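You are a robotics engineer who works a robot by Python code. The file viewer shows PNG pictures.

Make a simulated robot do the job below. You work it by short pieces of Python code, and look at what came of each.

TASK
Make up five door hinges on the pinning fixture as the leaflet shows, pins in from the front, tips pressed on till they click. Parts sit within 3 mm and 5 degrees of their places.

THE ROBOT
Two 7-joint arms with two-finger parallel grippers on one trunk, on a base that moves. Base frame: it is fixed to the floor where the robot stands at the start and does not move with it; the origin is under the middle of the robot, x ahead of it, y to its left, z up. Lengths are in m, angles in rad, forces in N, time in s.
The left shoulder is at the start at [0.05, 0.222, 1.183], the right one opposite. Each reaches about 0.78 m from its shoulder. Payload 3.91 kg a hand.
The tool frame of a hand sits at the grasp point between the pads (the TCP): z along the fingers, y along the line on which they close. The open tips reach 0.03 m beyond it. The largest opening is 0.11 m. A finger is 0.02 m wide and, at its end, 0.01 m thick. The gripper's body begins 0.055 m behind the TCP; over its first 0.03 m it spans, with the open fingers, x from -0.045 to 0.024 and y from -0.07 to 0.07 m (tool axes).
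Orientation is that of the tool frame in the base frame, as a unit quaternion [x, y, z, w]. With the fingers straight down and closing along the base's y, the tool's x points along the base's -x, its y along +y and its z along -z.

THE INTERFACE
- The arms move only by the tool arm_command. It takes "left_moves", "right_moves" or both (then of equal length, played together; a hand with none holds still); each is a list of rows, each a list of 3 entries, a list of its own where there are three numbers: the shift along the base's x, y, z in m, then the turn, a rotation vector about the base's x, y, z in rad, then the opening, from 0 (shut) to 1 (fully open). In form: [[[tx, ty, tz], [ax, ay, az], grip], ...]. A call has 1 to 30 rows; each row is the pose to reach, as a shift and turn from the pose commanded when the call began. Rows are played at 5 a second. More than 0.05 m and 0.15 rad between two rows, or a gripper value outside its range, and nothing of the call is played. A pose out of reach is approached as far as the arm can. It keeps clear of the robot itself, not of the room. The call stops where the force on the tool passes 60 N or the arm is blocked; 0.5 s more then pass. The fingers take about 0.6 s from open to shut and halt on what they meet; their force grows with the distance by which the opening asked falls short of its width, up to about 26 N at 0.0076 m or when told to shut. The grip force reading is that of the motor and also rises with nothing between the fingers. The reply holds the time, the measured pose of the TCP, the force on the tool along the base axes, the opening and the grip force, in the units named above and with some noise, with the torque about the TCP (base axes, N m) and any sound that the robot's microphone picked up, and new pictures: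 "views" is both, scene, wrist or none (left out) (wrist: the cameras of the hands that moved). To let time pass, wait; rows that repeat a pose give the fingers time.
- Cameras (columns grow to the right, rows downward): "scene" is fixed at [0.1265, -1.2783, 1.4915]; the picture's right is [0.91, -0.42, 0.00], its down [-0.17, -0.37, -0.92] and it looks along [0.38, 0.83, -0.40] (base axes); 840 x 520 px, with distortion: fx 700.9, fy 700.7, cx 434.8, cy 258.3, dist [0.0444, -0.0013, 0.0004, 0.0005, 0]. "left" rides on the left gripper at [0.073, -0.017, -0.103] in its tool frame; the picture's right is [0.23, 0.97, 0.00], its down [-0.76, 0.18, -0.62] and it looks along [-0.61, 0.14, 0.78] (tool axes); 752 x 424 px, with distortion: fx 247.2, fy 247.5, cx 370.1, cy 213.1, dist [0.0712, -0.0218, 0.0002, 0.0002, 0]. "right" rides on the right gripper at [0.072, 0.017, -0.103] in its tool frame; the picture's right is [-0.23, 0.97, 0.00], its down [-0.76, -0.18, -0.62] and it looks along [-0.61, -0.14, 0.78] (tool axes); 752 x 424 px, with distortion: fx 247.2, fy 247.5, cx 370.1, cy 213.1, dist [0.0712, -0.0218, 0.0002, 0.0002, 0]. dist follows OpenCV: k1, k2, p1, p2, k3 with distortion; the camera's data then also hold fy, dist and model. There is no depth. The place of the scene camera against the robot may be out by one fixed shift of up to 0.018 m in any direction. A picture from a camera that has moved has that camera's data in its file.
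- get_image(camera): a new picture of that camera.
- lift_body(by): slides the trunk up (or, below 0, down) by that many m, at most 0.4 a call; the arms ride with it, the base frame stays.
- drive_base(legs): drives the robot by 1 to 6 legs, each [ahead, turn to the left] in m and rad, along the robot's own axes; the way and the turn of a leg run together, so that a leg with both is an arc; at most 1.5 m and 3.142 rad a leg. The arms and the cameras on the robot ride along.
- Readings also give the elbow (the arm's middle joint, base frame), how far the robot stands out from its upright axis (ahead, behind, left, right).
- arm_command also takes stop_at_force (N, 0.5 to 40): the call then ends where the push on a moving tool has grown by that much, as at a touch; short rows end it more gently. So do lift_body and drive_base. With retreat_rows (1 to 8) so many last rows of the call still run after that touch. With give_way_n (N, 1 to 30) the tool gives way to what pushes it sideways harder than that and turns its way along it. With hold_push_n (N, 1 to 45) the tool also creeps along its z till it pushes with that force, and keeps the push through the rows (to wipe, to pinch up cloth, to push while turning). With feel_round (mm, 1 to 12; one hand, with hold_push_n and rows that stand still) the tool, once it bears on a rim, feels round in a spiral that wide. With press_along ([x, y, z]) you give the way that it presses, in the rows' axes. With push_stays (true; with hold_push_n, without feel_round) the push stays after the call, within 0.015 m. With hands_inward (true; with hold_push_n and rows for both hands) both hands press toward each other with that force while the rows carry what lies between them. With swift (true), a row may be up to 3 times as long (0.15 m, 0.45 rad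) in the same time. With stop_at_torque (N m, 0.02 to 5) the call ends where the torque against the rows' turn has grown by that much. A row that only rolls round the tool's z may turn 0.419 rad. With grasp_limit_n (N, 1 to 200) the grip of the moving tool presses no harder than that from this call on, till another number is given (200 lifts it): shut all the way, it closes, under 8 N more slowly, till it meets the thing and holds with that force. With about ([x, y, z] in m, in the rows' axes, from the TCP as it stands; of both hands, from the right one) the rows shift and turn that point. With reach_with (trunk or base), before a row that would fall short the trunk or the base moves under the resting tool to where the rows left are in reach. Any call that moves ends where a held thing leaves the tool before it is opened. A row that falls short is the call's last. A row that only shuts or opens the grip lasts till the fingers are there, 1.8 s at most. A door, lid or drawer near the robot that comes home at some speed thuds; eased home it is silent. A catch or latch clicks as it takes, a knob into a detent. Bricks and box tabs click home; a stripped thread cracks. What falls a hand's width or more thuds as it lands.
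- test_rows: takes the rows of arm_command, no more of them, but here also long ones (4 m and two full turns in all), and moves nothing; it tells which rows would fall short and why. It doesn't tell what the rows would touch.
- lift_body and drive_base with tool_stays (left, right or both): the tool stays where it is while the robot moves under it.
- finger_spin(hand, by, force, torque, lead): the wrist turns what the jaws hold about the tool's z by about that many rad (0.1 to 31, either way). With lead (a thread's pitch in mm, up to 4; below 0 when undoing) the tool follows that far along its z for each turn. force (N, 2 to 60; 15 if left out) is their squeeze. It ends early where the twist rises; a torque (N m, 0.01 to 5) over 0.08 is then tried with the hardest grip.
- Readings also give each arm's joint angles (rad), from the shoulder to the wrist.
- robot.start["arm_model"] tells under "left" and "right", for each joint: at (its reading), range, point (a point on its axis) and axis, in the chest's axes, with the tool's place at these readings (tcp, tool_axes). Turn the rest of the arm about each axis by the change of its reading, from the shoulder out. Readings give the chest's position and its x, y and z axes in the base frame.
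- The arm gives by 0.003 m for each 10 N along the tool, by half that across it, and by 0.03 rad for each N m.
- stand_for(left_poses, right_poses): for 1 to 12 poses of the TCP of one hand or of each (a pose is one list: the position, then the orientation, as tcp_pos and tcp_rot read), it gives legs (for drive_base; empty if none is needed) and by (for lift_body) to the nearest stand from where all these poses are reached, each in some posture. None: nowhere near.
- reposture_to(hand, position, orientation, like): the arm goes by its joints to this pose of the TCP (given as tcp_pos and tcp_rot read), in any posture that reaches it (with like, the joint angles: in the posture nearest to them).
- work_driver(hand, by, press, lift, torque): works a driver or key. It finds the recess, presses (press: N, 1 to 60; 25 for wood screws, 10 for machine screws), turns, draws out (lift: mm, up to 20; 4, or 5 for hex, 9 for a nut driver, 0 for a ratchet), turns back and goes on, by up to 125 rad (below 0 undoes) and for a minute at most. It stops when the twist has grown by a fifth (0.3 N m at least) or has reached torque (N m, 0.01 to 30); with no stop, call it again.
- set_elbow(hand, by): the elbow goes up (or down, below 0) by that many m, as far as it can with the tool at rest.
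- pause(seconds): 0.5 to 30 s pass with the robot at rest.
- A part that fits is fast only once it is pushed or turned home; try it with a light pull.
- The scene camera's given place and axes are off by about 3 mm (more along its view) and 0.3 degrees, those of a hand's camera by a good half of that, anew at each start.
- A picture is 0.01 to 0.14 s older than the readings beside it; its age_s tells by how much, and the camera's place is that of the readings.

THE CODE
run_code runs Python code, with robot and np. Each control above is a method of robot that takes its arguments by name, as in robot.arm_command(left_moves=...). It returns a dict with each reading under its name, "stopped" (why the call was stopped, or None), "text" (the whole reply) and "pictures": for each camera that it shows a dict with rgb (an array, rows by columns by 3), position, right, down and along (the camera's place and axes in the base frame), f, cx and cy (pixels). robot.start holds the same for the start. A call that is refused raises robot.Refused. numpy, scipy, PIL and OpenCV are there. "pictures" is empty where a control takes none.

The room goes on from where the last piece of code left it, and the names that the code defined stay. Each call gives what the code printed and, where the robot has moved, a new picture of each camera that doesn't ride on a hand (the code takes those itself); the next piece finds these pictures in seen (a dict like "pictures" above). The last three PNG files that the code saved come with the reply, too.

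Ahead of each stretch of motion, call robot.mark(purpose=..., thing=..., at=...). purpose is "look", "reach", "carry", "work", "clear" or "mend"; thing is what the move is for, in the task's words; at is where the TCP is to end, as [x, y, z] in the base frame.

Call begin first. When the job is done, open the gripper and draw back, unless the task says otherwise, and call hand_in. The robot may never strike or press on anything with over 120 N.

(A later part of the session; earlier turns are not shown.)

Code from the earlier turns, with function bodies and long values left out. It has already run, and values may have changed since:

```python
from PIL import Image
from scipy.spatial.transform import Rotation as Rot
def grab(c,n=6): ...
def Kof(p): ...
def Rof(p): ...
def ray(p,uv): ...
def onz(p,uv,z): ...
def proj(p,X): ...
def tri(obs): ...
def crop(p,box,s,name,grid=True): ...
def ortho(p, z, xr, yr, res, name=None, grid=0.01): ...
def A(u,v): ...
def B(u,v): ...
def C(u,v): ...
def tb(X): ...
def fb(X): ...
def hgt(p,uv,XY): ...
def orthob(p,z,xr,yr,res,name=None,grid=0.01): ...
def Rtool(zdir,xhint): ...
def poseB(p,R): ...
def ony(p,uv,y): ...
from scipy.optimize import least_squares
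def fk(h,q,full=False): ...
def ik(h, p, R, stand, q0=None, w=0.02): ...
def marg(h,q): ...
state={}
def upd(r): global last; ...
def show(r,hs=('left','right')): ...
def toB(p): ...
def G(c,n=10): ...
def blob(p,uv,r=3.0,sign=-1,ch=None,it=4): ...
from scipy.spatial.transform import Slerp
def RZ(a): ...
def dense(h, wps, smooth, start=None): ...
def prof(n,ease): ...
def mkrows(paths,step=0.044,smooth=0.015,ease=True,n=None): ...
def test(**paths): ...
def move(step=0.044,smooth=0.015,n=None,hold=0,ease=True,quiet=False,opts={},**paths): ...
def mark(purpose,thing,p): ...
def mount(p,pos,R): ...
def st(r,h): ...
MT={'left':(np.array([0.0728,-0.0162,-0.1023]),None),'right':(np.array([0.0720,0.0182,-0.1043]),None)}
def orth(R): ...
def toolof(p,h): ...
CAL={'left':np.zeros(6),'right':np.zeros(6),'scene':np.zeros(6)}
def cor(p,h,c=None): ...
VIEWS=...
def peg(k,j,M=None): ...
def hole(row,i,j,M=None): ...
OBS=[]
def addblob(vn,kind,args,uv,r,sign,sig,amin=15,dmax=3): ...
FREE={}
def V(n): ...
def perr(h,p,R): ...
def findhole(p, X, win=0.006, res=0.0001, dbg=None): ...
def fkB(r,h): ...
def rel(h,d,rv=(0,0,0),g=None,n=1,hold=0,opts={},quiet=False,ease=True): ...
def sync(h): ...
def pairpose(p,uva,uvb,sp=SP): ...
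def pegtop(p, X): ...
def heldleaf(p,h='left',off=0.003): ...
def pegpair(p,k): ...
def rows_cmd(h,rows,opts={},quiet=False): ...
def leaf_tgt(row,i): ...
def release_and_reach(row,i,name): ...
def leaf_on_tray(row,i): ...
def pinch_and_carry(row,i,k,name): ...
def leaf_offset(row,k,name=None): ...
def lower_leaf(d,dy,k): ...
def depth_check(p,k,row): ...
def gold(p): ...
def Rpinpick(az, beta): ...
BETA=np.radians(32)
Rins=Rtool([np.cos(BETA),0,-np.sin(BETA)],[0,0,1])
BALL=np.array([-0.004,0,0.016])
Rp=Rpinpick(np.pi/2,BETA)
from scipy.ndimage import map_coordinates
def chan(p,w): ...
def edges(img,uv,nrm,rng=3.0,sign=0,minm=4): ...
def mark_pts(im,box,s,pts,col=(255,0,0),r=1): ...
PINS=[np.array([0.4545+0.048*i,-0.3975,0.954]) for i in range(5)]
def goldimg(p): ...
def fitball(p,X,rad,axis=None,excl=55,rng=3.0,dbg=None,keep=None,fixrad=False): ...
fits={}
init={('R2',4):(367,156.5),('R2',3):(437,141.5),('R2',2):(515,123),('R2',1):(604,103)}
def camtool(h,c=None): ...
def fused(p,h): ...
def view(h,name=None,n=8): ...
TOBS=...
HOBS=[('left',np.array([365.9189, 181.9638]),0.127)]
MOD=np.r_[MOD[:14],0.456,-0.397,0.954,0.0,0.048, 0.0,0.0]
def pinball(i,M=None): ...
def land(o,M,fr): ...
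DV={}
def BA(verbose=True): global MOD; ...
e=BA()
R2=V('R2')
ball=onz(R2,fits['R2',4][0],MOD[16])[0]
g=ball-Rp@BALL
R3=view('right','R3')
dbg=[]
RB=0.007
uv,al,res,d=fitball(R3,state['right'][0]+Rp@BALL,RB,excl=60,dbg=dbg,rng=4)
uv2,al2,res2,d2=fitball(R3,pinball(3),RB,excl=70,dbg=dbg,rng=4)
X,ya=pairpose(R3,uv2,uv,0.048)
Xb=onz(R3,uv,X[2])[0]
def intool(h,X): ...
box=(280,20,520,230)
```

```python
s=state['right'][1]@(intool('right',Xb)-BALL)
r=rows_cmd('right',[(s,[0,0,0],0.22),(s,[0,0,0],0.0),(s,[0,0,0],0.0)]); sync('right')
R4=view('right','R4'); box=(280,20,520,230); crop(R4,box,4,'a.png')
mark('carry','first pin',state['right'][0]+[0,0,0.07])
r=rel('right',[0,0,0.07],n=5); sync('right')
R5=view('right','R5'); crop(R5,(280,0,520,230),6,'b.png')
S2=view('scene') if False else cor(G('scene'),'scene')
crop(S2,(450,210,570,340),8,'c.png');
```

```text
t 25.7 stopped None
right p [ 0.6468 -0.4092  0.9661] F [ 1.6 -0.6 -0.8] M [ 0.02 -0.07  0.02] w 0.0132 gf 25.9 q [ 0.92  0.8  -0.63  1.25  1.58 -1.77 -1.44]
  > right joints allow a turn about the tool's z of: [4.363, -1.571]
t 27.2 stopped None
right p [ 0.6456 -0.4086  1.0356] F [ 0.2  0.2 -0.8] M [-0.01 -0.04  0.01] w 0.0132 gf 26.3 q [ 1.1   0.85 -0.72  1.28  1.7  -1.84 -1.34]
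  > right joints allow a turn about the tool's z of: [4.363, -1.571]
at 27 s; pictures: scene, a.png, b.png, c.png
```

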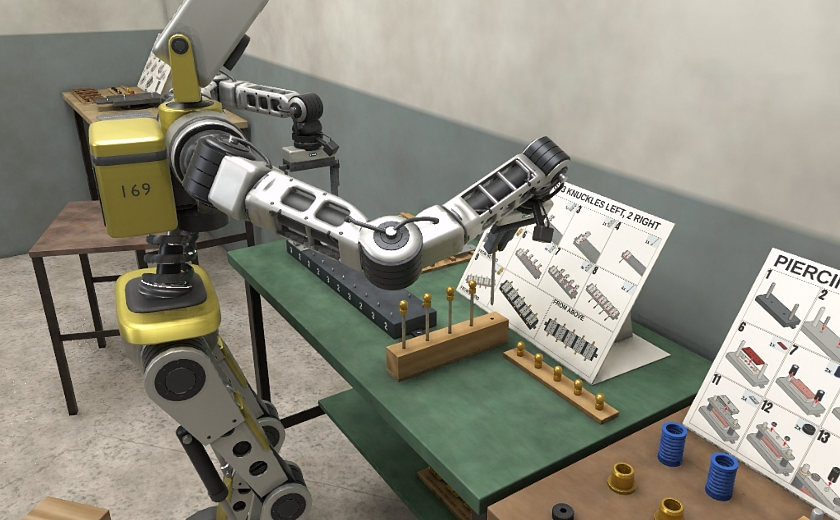

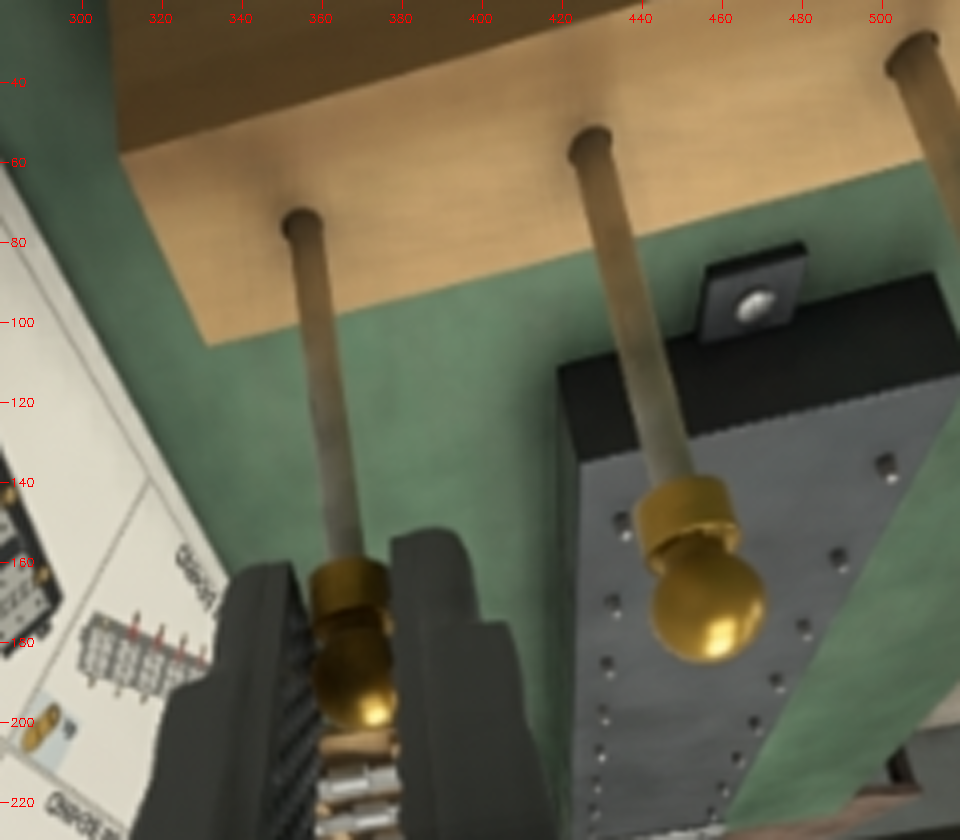

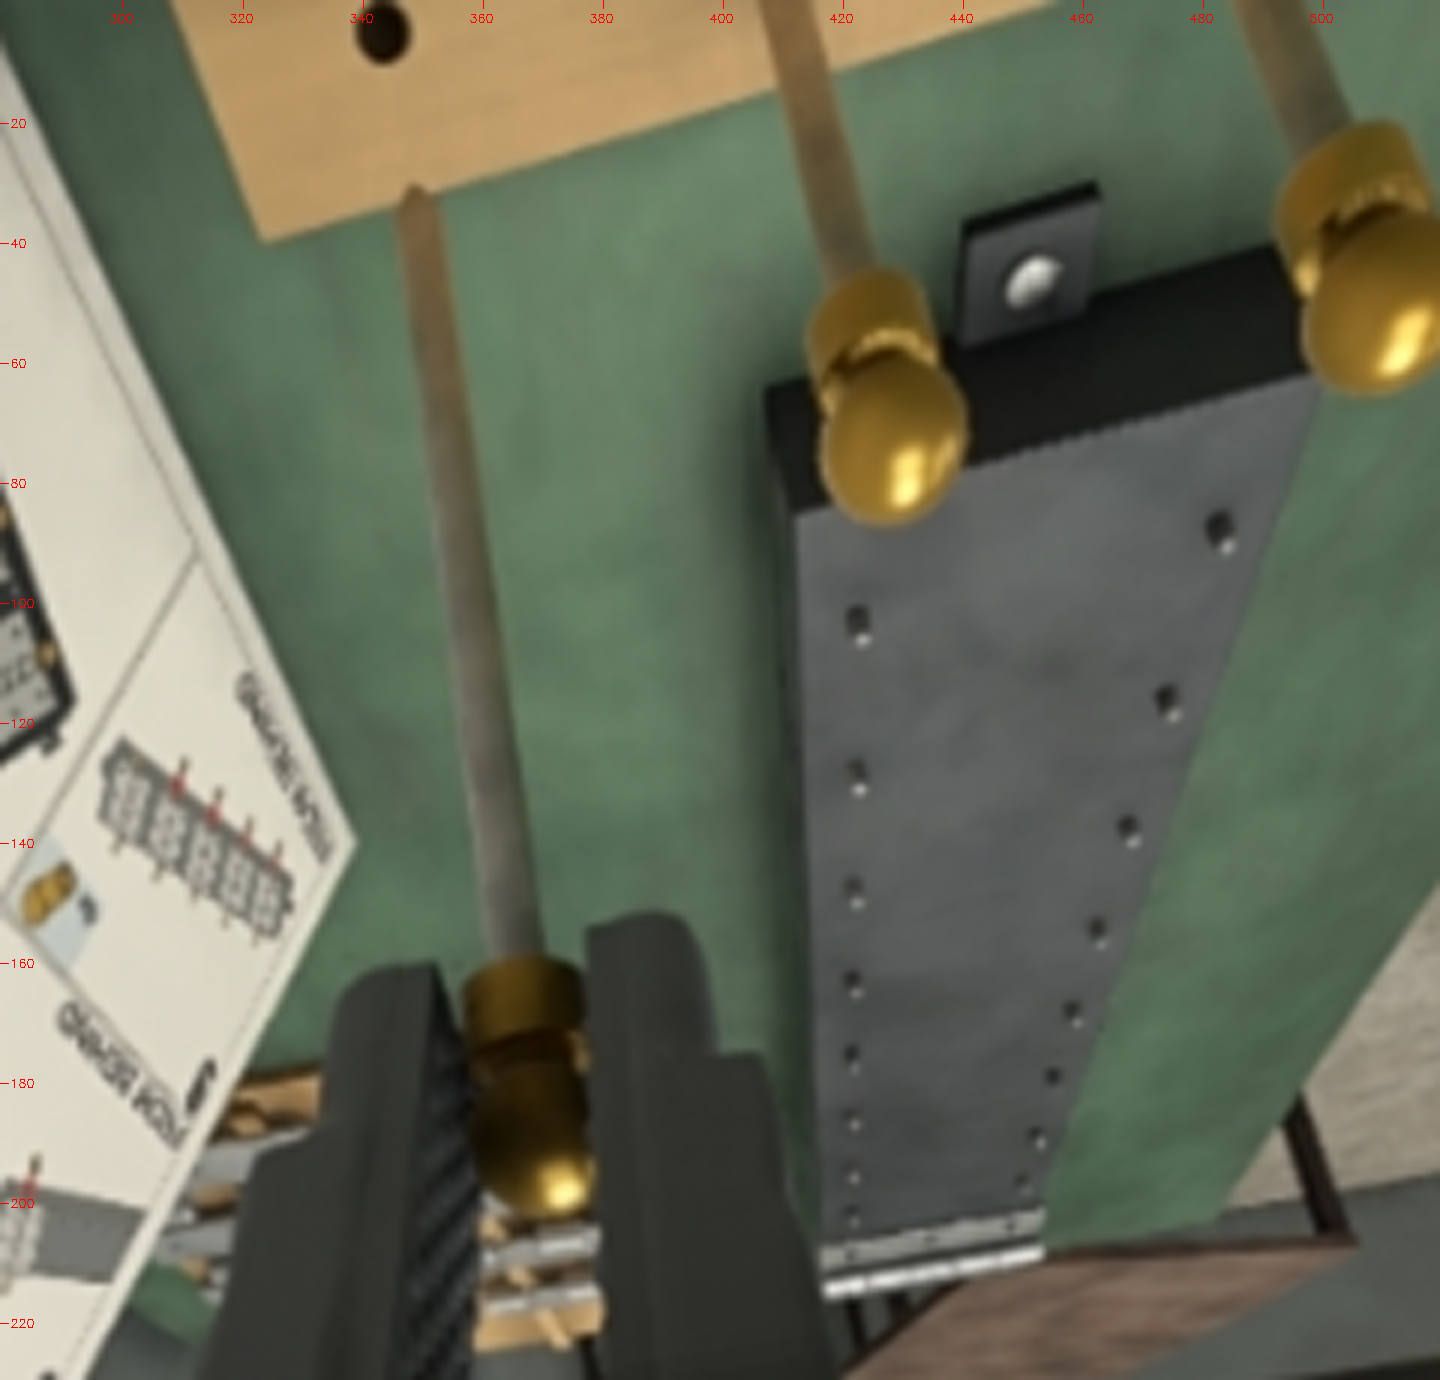

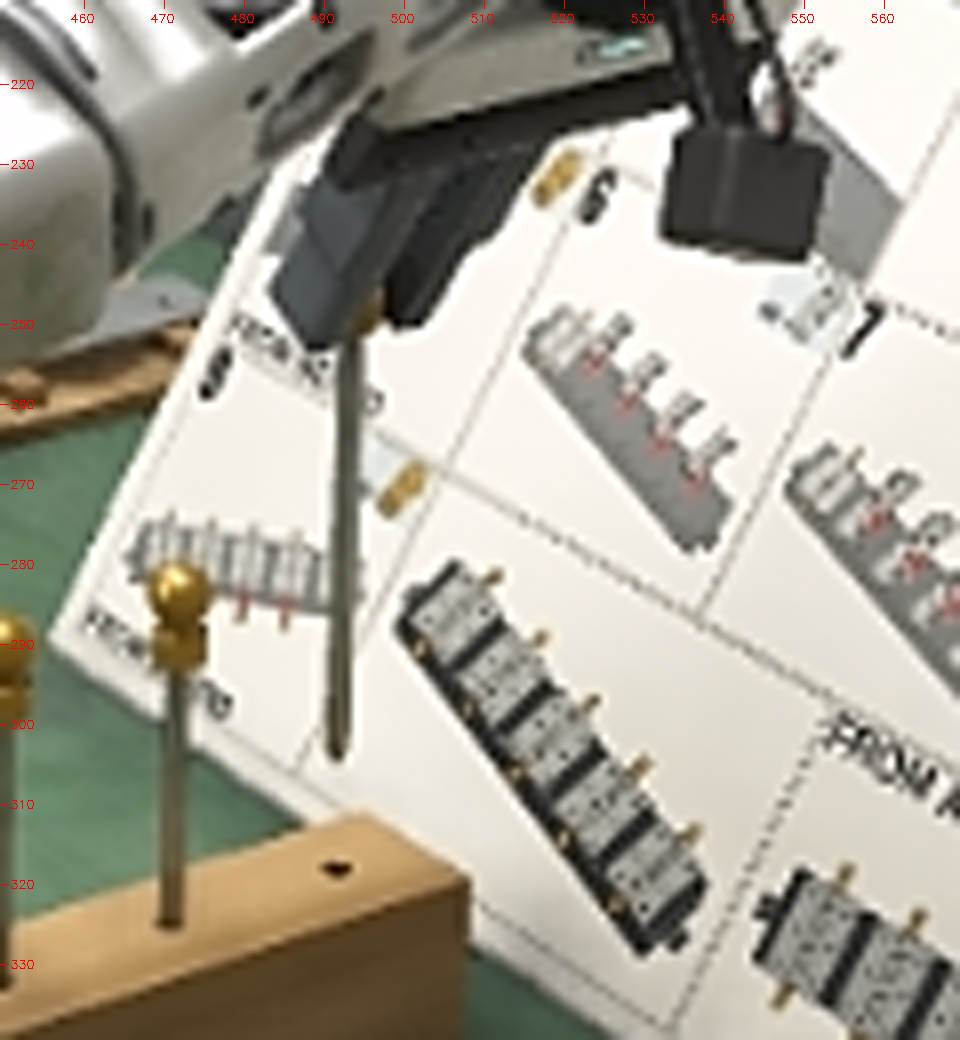

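```python
ballw=state['right'][0]+state['right'][1]@BALL
endw=hgt(S2,(491.6,304.4),ballw); print('ball',ballw,'end',endw,'L',ballw[2]-endw[2])
print('hole in block',hgt(S2,(491.7,318.1),pinball(4)),'collar bottom of pin 3',hgt(S2,(472,293.3),pinball(3)),'ball of pin 3',hgt(S2,fits['S0',3][0],pinball(3)))
ct=camtool('right'); uvend=(348.6,30.3); d=ray(ct,uvend)[0]
for L in (0.124,0.126,0.128,0.13):
    o=ct['position']-BALL; b=o@d; t=-b+np.sqrt(b*b-o@o+L*L); E=ct['position']+t*d; print(L,E,np.degrees(np.arctan2(E[0]-BALL[0],E[2]-BALL[2])))
def stand_now(r=None):
    r=last if r is None else r
    c=tb(np.array(r['chest position'])); ax=tb(np.array(r['chest axes'][0])); return (c[0],c[1],np.arctan2(ax[1],ax[0]),c[2])
def after(stand,legs):
    u,v,h,z=stand
    for a,t in legs:
        c=a*np.sinc(t/2/np.pi); u+=c*np.cos(h+t/2); v+=c*np.sin(h+t/2); h+=t
    return (u,v,h,z)
s0=stand_now(); print(s0)
for legs in ([[-0.27,0.466]],[[-0.27,0.55]],[[-0.29,0.55]],[[-0.26,0],[0,0.466]]):
    stand=after(s0,legs)
    for u in (0.35,0.47):
        q,e,er,pts=ik('right',[u,0.165,0.868],Rins,stand,q0=[0.8,0.6,-0.9,1.8,1.2,-1.3,-1.5]); print(np.round(stand,3),u,q.round(2),round(e,4),round(er,3),pts[3].round(2))
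```

```text
ball [ 0.6466 -0.3967  1.0238] end [ 0.6465 -0.3966  0.899 ] L 0.12485585331207671
hole in block [ 0.6474 -0.3975  0.8705] collar bottom of pin 3 [ 0.5996 -0.3976  0.9349] ball of pin 3 [ 0.599  -0.3971  0.9546]
0.124 [0.0638 0.0004 0.1198] 33.16931353050796
0.126 [0.0637 0.0002 0.1222] 32.526603446734384
0.128 [0.0637 0.     0.1247] 31.90879957207373
0.13 [ 0.0636 -0.0002  0.1271] 31.31436026771311
(np.float64(0.20827279348998867), np.float64(-0.03624090909285452), np.float64(-0.16895160727679004), np.float64(1.1857))
[-0.059 -0.053  0.297  1.186] 0.35 [ 1.03 -0.2  -1.77  1.31  0.12 -1.74 -1.22] 0.0 0.001 [ 0.27 -0.11  1.03]
[-0.059 -0.053  0.297  1.186] 0.47 [ 1.09 -0.16 -1.66  0.99  0.14 -1.4  -1.37] 0.0 0.001 [ 0.28 -0.11  1.05]
[-0.057 -0.064  0.381  1.186] 0.35 [ 1.03 -0.15 -1.75  1.34  0.14 -1.79 -1.19] 0.0 0.001 [ 0.28 -0.1   1.03]
[-0.057 -0.064  0.381  1.186] 0.47 [ 1.09 -0.09 -1.64  1.05  0.14 -1.46 -1.34] 0.0 0.001 [ 0.3  -0.11  1.05]
[-0.076 -0.067  0.381  1.186] 0.35 [ 1.04 -0.13 -1.73  1.3   0.13 -1.73 -1.22] 0.0 0.001 [ 0.26 -0.11  1.04]
[-0.076 -0.067  0.381  1.186] 0.47 [ 1.1  -0.1  -1.64  0.97  0.15 -1.39 -1.37] 0.0 0.001 [ 0.28 -0.11  1.05]
[-0.048  0.007  0.297  1.186] 0.35 [ 0.99 -0.   -1.77  1.61  0.05 -1.86 -1.21] 0.0 0.001 [ 0.3  -0.1   1.02]
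[-0.048  0.007  0.297  1.186] 0.47 [ 1.04  0.07 -1.63  1.35  0.06 -1.52 -1.37] 0.0 0.001 [ 0.31 -0.12  1.03]
at 27 s; pictures: none, as the robot has not moved
```

```python
LP=0.1255
def hull(h,extra=()):
    sy=1 if h=='right' else -1
    pts=[(x,y,z) for x in(-.01,.01) for y in(-.025,.025) for z in(0.03,0)]
    pts+=[(x,y,z) for x in(-.024,.024) for y in(-.07,0,.07) for z in(-.055,-.09)]+[(-.045,y,z) for y in(-.03,.03) for z in(-.065,-.10)]
    pts+=[(x,sy*.017+y,z) for x,z in((.099,-.113),(.08,-.093),(.083,-.13)) for y in(-.018,.018)]
    pts+=[(.055*np.cos(a),.055*np.sin(a),z) for a in np.arange(0,6.28,.785) for z in(-.17,-.22)]
    return np.array(pts+list(extra))
def boxd(P_,lo,hi): return np.linalg.norm(np.maximum(np.maximum(np.array(lo)-P_,P_-np.array(hi)),0),axis=1)
PINS_LEFT=[0,1,2,3]
def clear(P_):
    out={}
    a=np.array([np.sin(-0.0436),-np.cos(-0.0436),0]); n=np.array([np.cos(-0.0436),np.sin(-0.0436),0]); up=n*.5025+np.array([0,0,.8646]); nn=np.cross(a,up)
    Q=(P_-np.array([0.713,-0.189,0.823]))@np.array([a,up,nn]).T
    out['leaflet']=boxd(Q,(0,0,-.002),(.42,.3,.002)).min()
    out['block']=boxd(P_,(.43,-.418,.8),(.672,-.376,.871)).min()
    out['fixture']=boxd(P_,(.497,-.29,.8),(.597,.22,.866)).min()
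    out['table']=boxd(P_,(.375,-.72,.79),(.93,.303,.822)).min()
    out['pins']=min([boxd(P_,pinball(i)-[.007,.007,.1],pinball(i)+.007).min() for i in PINS_LEFT]+[1])
    return out
def check(h,wps,extra=(),smooth=0.015,stand=None,q0=None,arm=True,start=None):
    s,P_,Rr,Gg=dense(h,wps,smooth,start); H=hull(h,extra); best={}; q=np.array(last[h+'_joint angles'] if q0 is None else q0); stand=stand or stand_now(); worst=0; qs=[]
    for i in np.linspace(0,len(s)-1,24).astype(int):
        R=Rr[i].as_matrix()
        for k,v in clear(P_[i]+H@R.T).items(): best[k]=min(best.get(k,9),v)
        if arm:
            q,e,er,pts=ik(h,P_[i],R,stand,q0=q); worst=max(worst,e+er*.1); qs.append(q)
            for k,v in clear(pts[3]+np.linspace(0,1,12)[:,None]*(pts[5]-pts[3])).items(): best['arm-'+k]=min(best.get('arm-'+k,9),v-0.06)
    print({k:round(float(v),3) for k,v in best.items()},'ik err',round(worst,4))
    if arm: print('q min',np.min(qs,0).round(2),'max',np.max(qs,0).round(2),'end elbow',pts[3].round(2))
PINX=[BALL+np.array([np.sin(BETA),0,np.cos(BETA)])*L for L in (0.05,0.09,LP)]
def axis(n): 
    c=(peg(2*n,0)+peg(2*n+1,0))/2; c[2]=MOD[2]-0.0015; return c
def ride(p,R,sa,sb):
    # pose that, fixed to the chest at stand sa, becomes (p,R) at stand sb
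    Q=RZ(sa[2]-sb[2]); return Q@(np.array(p)-[sb[0],sb[1],0])+[sa[0],sa[1],0],Q@R
legs=[[-0.27,0.5]]; s1=after(s0,legs)
pre=axis(0)+[-0.05-0.008-LP,0,0]-Rins@BALL; print(pre)
pc,Rc=ride(pre+[0,0,0.13],Rins,s0,s1); print(pc,Rc[:,2])
pr=state['right'][0]
wps=[(pr+[-0.01,0.10,0.02],Slerp([0,1],Rot.from_matrix([state['right'][1],Rc]))(0.25).as_matrix(),None),(pc,Rc,None)]
check('right',wps,PINX); test(right=wps)
```

```text
[0.3524 0.1651 0.8715]
[ 0.6753 -0.0374  1.0015] [ 0.7442 -0.4066 -0.5299]
{'leaflet': 0.023, 'block': 0.027, 'fixture': 0.105, 'table': 0.076, 'pins': 0.041, 'arm-leaflet': 0.171, 'arm-block': 0.185, 'arm-fixture': 0.176, 'arm-table': 0.22, 'arm-pins': 0.097} ik err 0.0
q min [ 1.1  -0.16 -1.73  1.29  0.53 -1.93 -1.33] max [ 1.43  0.85 -0.72  1.88  1.7  -1.8  -1.07] end elbow [ 0.51 -0.25  1.14]
16 rows: every row is in reach
at 27 s; pictures: scene
```

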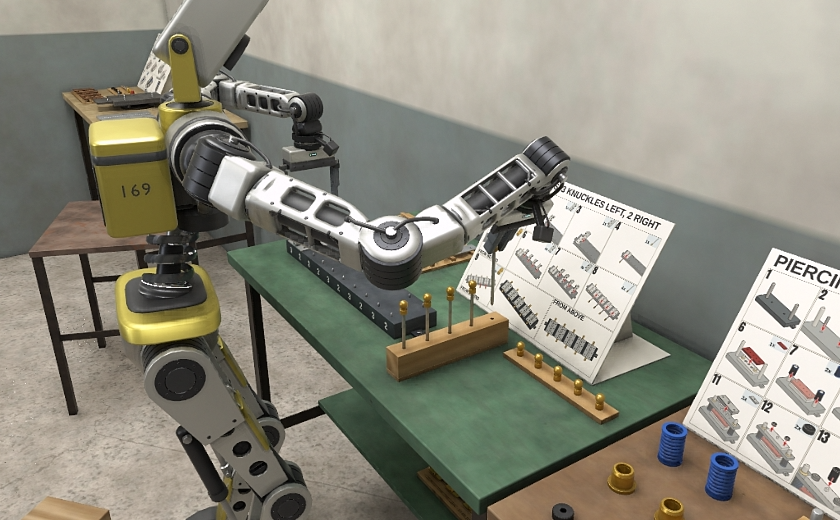

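```python
mark('carry','first pin',pre)
r=rel('right',[0,0.02,0.085],n=3,quiet=True)
r=upd(robot.drive_base(legs=legs)); show(r); sync('left'); sync('right'); s1=stand_now(); print(np.round(s1,3))
pr=state['right'][0]
mid=Slerp([0,1],Rot.from_matrix([state['right'][1],Rins]))
wps=[((pr*0.2+pre*0.8)+[0,0,0.03],mid(0.93).as_matrix(),None),(pre,Rins,None)]
check('right',wps,PINX); test(right=wps)
```

```text
t 30.4 stopped None
left p [0.1479 0.3027 0.9809] F [0.8 0.1 0.3] M [ 0.02 -0.    0.01] w 0.1101 gf 0.1 q [ 1.58  1.34 -1.62  2.34 -1.6   1.54 -0.39]
right p [ 0.4979 -0.158   1.1216] F [-1.   0.2  0. ] M [ 0.02  0.03 -0.04] w 0.0132 gf 25.9 q [ 1.4   0.86 -0.92  1.28  1.88 -1.88 -1.2 ]
[-0.058 -0.055  0.326  1.182]
{'leaflet': 0.25, 'block': 0.256, 'fixture': 0.008, 'table': 0.025, 'pins': 0.222, 'arm-leaflet': 0.311, 'arm-block': 0.231, 'arm-fixture': 0.237, 'arm-table': 0.177, 'arm-pins': 0.159} ik err 0.0
q min [ 1.23 -0.22 -1.96  1.27  0.41 -1.88 -1.2 ] max [ 1.41  0.86 -0.93  1.88  1.87 -1.71 -1.02] end elbow [ 0.29 -0.08  1.08]
17 rows: every row is in reach
at 30 s; pictures: scene
```

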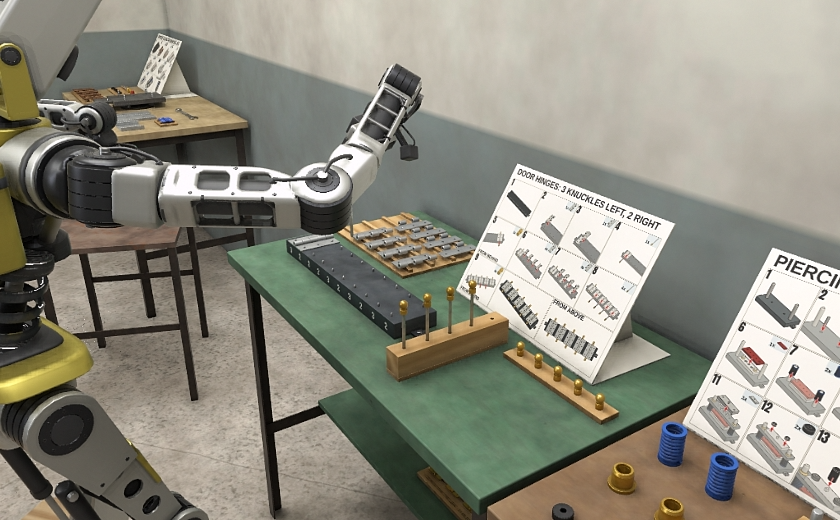

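```python
r=move(right=wps,hold=1); sync('right'); print(perr('right',pre,Rins))
R6=view('right','R6'); crop(R6,(250,0,500,230),6,'a.png'); crop(R6,(300,0,400,70),14,'b.png')
S3=cor(G('scene'),'scene'); crop(S3,(190,200,350,290),9,'c.png');
```

```text
t 34.3 stopped None
right p [0.3515 0.1644 0.8716] F [ 0.4 -0.7 -0.2] M [ 0.02 -0.01 -0.01] w 0.0132 gf 26.1 q [ 1.23 -0.22 -1.96  1.35  0.41 -1.72 -1.03]
  > right joints allow a turn about the tool's z of: [4.014, -2.269]
(array([-0.44,  0.15,  0.18]), array([-0.12,  0.12,  0.15]))
at 34 s; pictures: scene, a.png, b.png, c.png
```

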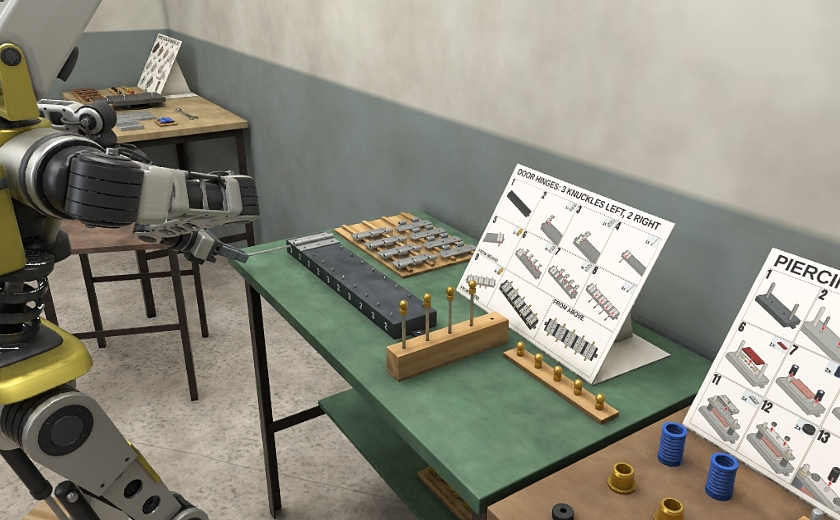

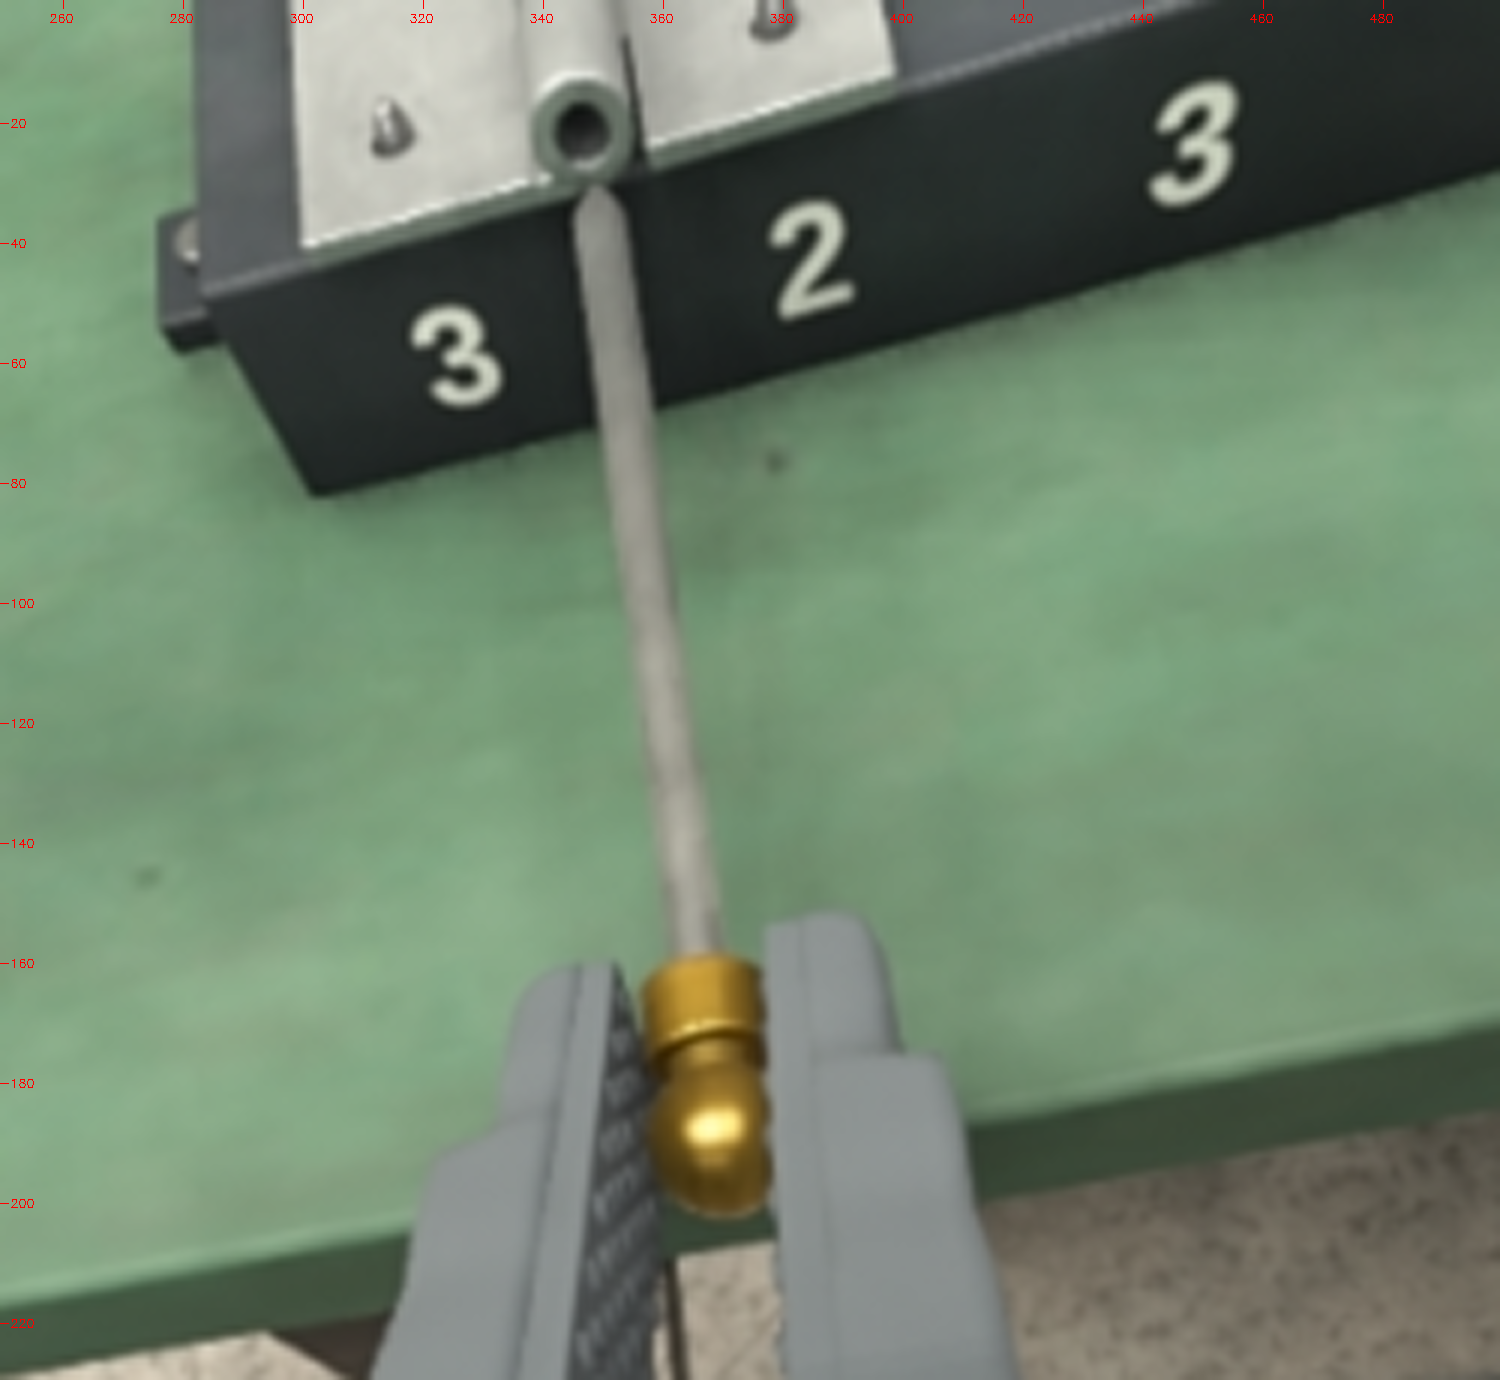

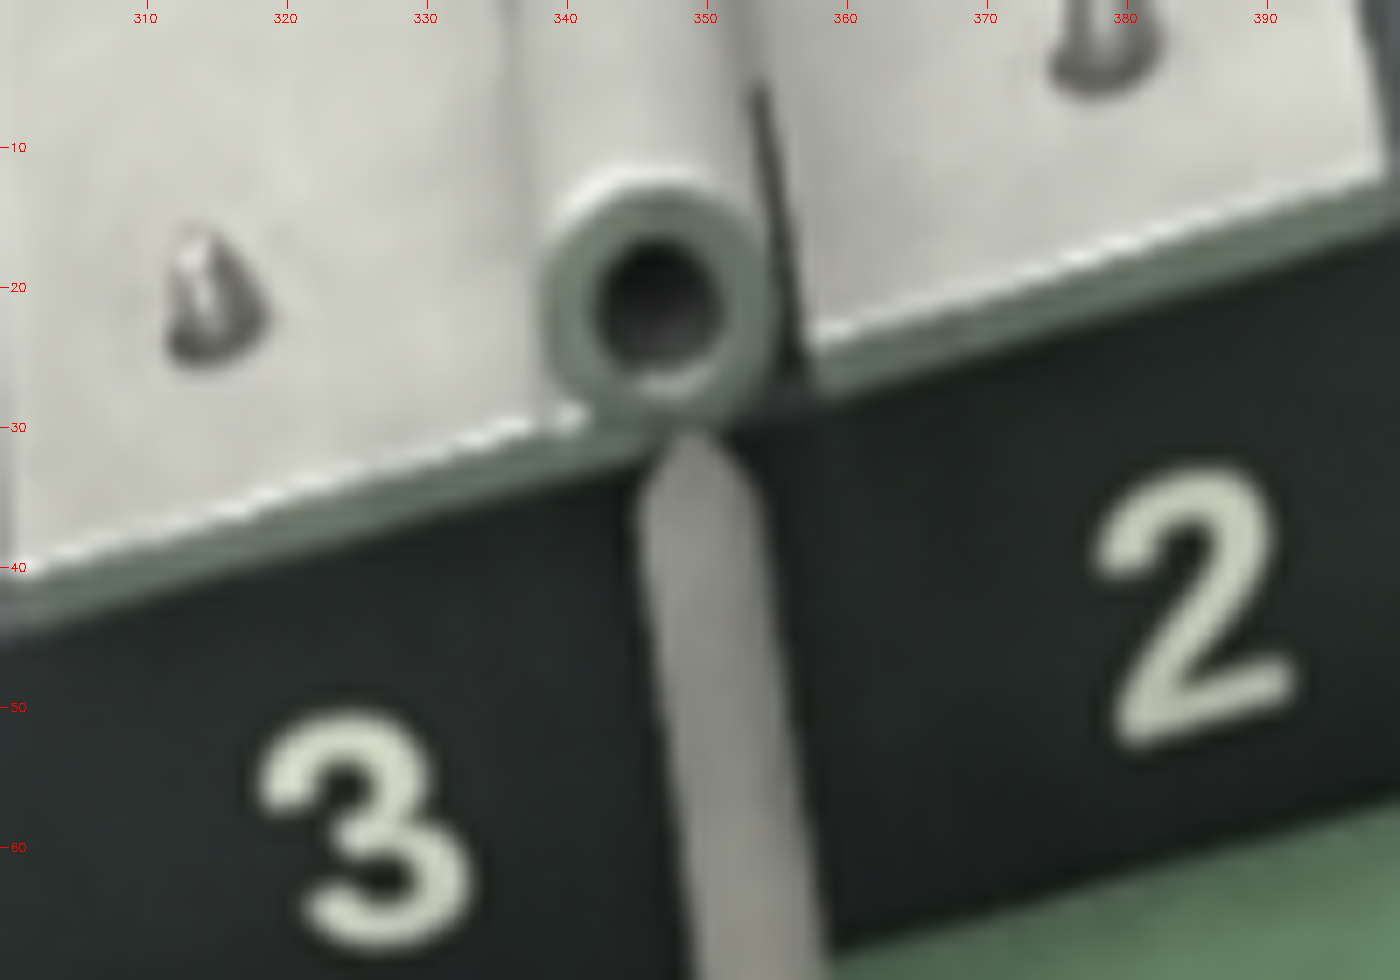

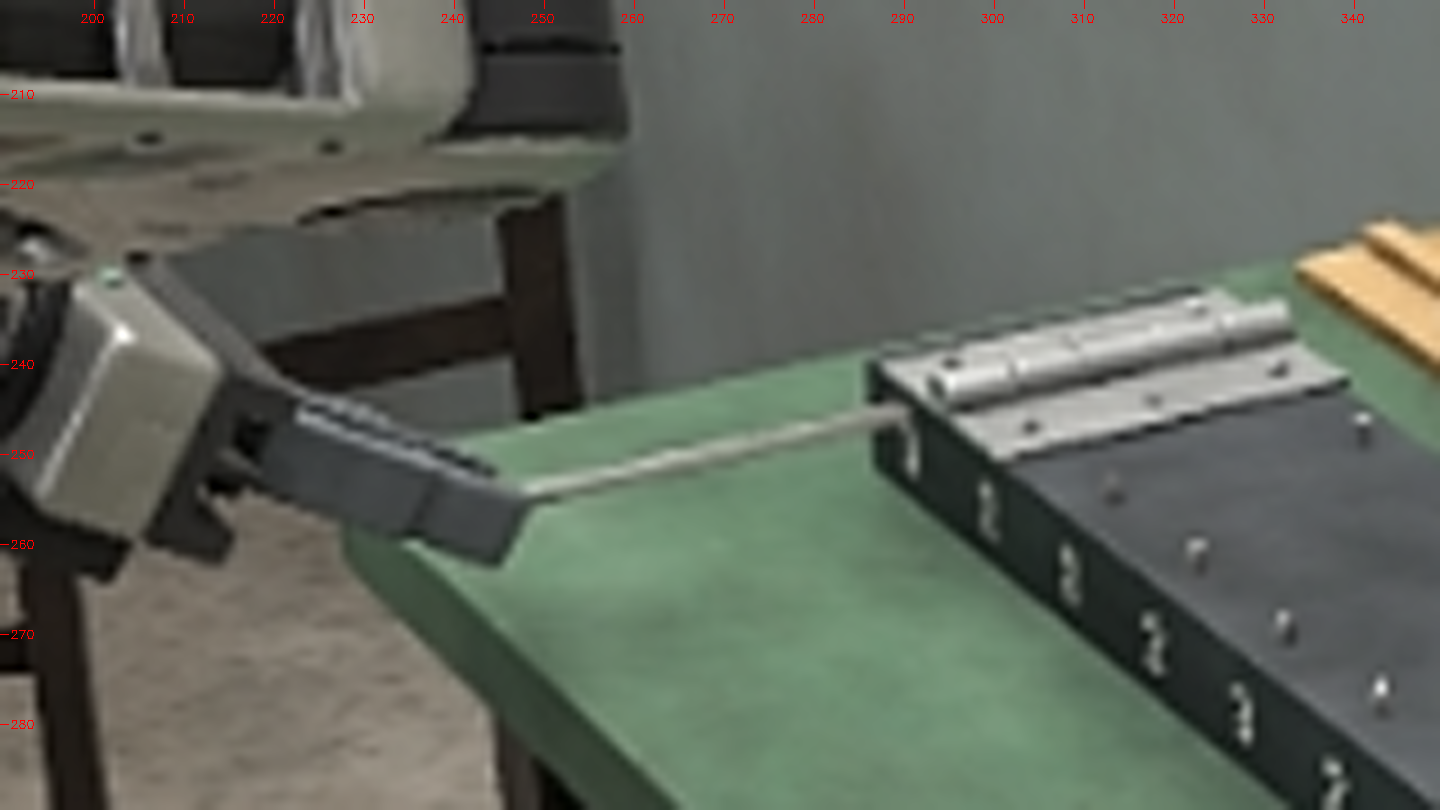

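```python
def linefit(p,A_,B_,rad,w=(1,1,1),n=30):
    # centre line of a rod between about A_ and B_: mid points of its two edges
    ts=np.linspace(0,1,n); Pn=A_+ts[:,None]*(B_-A_); uv=proj(p,Pn); d=uv[-1]-uv[0]; d/=np.linalg.norm(d); nr=np.array([-d[1],d[0]])
    img=chan(p,w)/np.abs(w).sum(); t=np.arange(-6,6.01,0.125); out=[]
    for c in uv:
        P_=c+t[:,None]*nr; v=map_coordinates(img,[P_[:,1],P_[:,0]],order=3); v=v-np.median(np.r_[v[:12],v[-12:]]); ww=np.clip(v-0.4*v.max(),0,None)
        out.append(c+nr*(ww*t).sum()/ww.sum())
    return np.array(out)
bore,e1=tri([(R6,(346.5,21.6)),(S3,(293.6,242.2))]); endp,e2=tri([(R6,(348.7,31.2)),(S3,(290.3,244.8))])
print('bore',bore,e1,'map',axis(0)-[0.05,0,0]); print('end',endp,e2,'by hand',state['right'][0]+state['right'][1]@PINX[-1])
ballw=state['right'][0]+state['right'][1]@BALL
pts=linefit(S3,ballw+[0.03,0,-.002],ballw+[0.11,0,-.002],0.003,w=(1,-0.6,0.6))
def onv(p,uv,v): 
    d=ray(p,uv); return p['position']+d*((v-p['position'][1])/d[:,1])[:,None]
X=onv(S3,pts,0.165); print(np.polyfit(X[:,0]-0.4973,X[:,2],1))
def onu(p,uv,u): 
    d=ray(p,uv); return p['position']+d*((u-p['position'][0])/d[:,0])[:,None]
print('wrist: bore on u',onu(R6,(346.5,21.6),0.4973),'plate corners top',onu(R6,[(299.6,40.3),(398.5,11.8)],0.4973),'bottom',onu(R6,[(300,44.3),(398.5,16)],0.4973))
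print('peg top',onz(R6,(313.7,17.3),MOD[2]),peg(0,-1))
print('scene: bore on v',onv(S3,(293.6,242.2),0.165),'pegs',[(proj(S3,peg(k,j))[0]).round(1) for k,j in((2,1),(5,-1),(3,-1))])
crop(S3,(275,225,345,260),20,'a.png');
```

```text
bore [0.4969 0.1661 0.8635] [array([-1. , -2.8]), array([-0.3,  0.6])] map [0.4973 0.1651 0.8596]
end [0.4887 0.1654 0.8605] [array([-0. , -0.1]), array([-0.,  0.])] by hand [0.4888 0.1655 0.8595]
[-0.0019  0.8609]
wrist: bore on u [[0.4973 0.166  0.8613]] plate corners top [[0.4973 0.204  0.858 ]
 [0.4973 0.1282 0.8575]] bottom [[0.4973 0.2051 0.8552]
 [0.4973 0.1284 0.8548]]
peg top [[0.5119 0.1905 0.8611]] [0.5113 0.1901 0.8611]
scene: bore on v [[0.4972 0.165  0.8654]] pegs [array([341.1, 246.4]), array([342.9, 275.9]), array([322.3, 260.2])]
at 34 s; pictures: a.png
```

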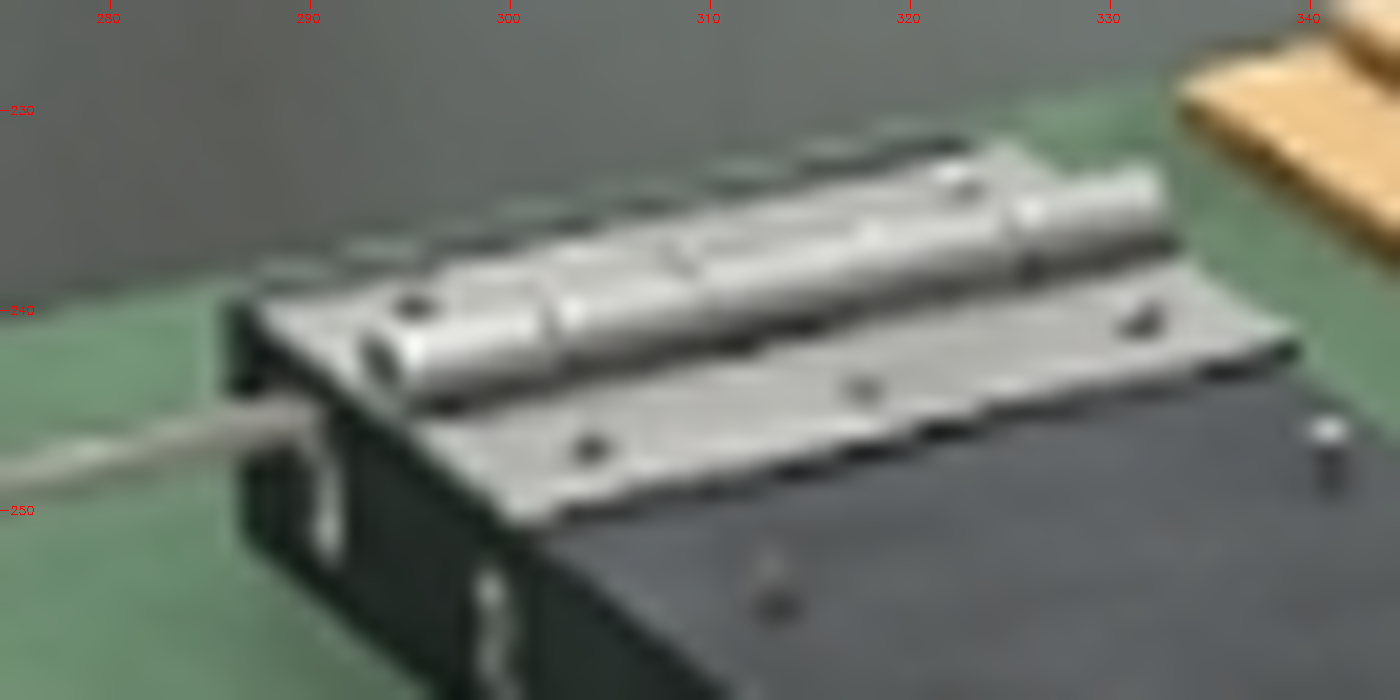

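```python
c=np.array([0,0.0005,0.0013]); u0=state['right'][0][0]
mark('work','first pin',state['right'][0]+c+[0.115,0,0])
rows=[(c+[x,0,0],[0,0,0],None) for x in (0.003,0.007,0.012,0.017,0.022,0.027,0.032,0.037)]
r=rows_cmd('right',rows,dict(stop_at_force=6)); sync('right'); print(state['right'][0][0]-u0)
R7=view('right','R7'); crop(R7,(250,0,500,230),5,'a.png');
```

```text
t 36.4 stopped None
right p [0.39   0.1644 0.8714] F [-0.8  0.3 -0.8] M [-0.01  0.01  0.02] w 0.0132 gf 26.1 q [ 1.25 -0.19 -1.95  1.28  0.41 -1.63 -1.08]
  > right joints allow a turn about the tool's z of: [4.538, -2.094]
0.0379812464155162
at 36 s; pictures: scene, a.png
```

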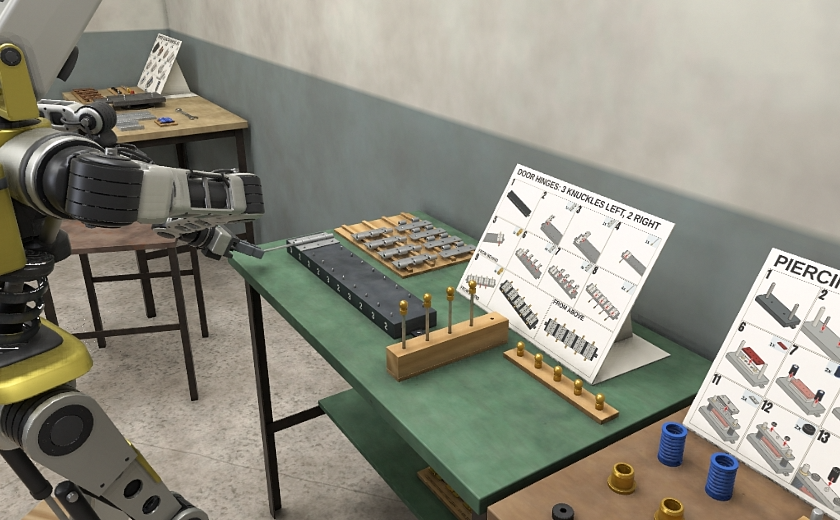

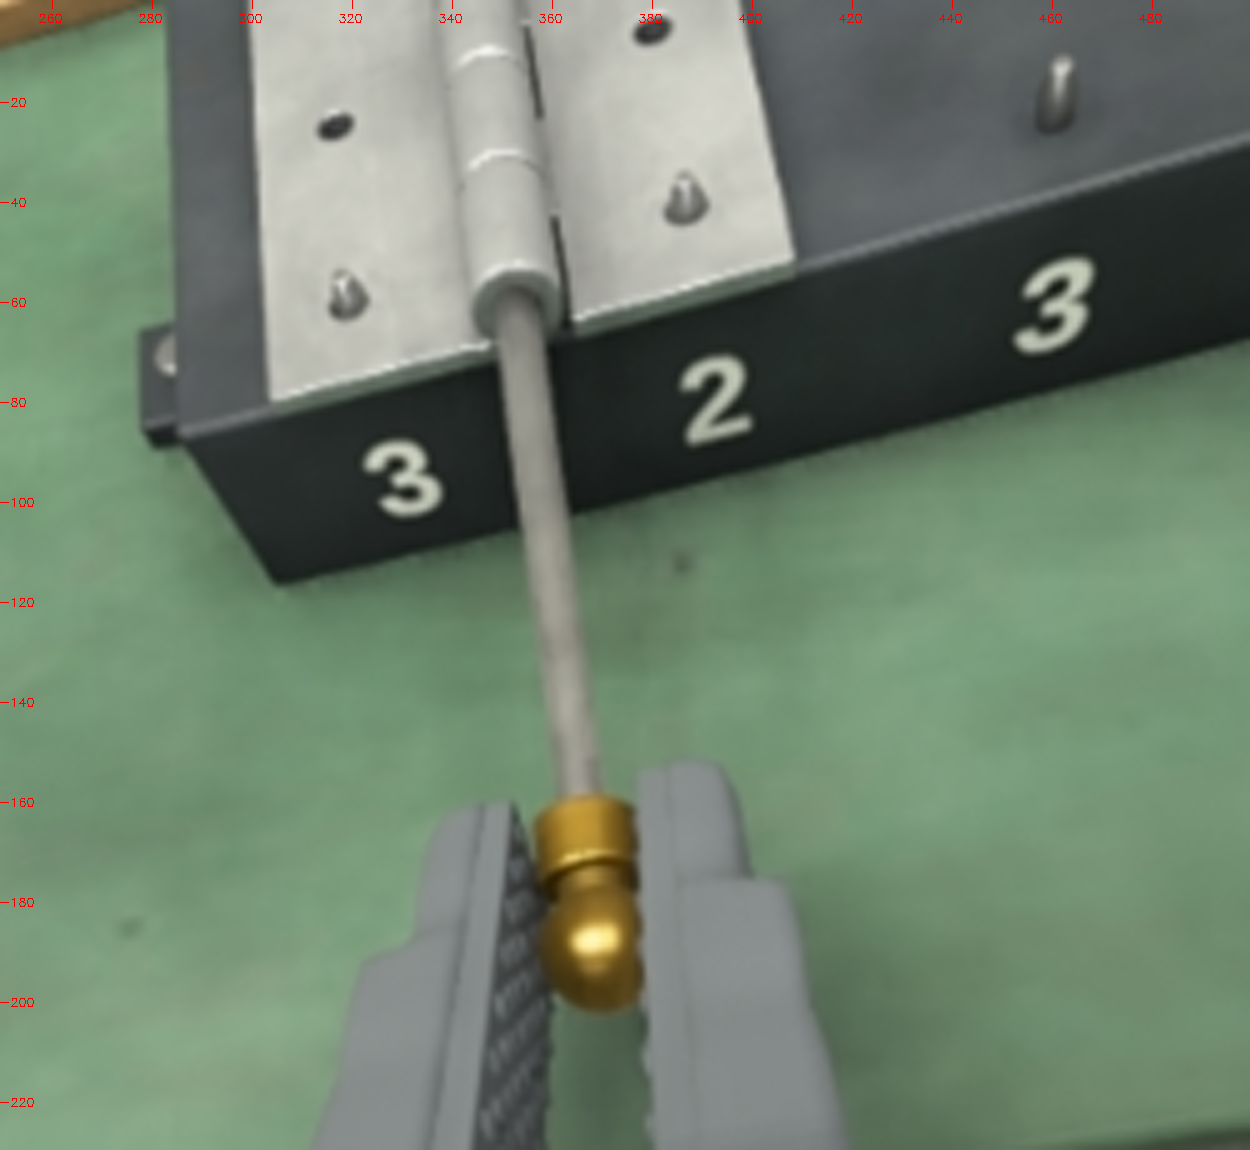

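```python
xs=list(np.arange(0.005,0.0701,0.005))+[0.074,0.077,0.0795,0.082]
r=rows_cmd('right',[([x,0,0],[0,0,0],None) for x in xs],dict(stop_at_force=8)); sync('right'); print(state['right'][0][0]-u0)
R8=view('right','R8'); crop(R8,(270,30,470,230),6,'a.png');
S4=cor(G('scene'),'scene'); crop(S4,(260,215,360,270),14,'b.png');
```

```text
t 40.4 stopped None
right p [0.4706 0.166  0.8719] F [-2.2 -1.   0.4] M [-0.03  0.06 -0.02] w 0.0132 gf 26.8 q [ 1.27 -0.17 -1.94  1.04  0.43 -1.39 -1.2 ]
  > right joints allow a turn about the tool's z of: [4.887, -2.094]
0.11908752354466534
at 40 s; pictures: scene, a.png, b.png
```

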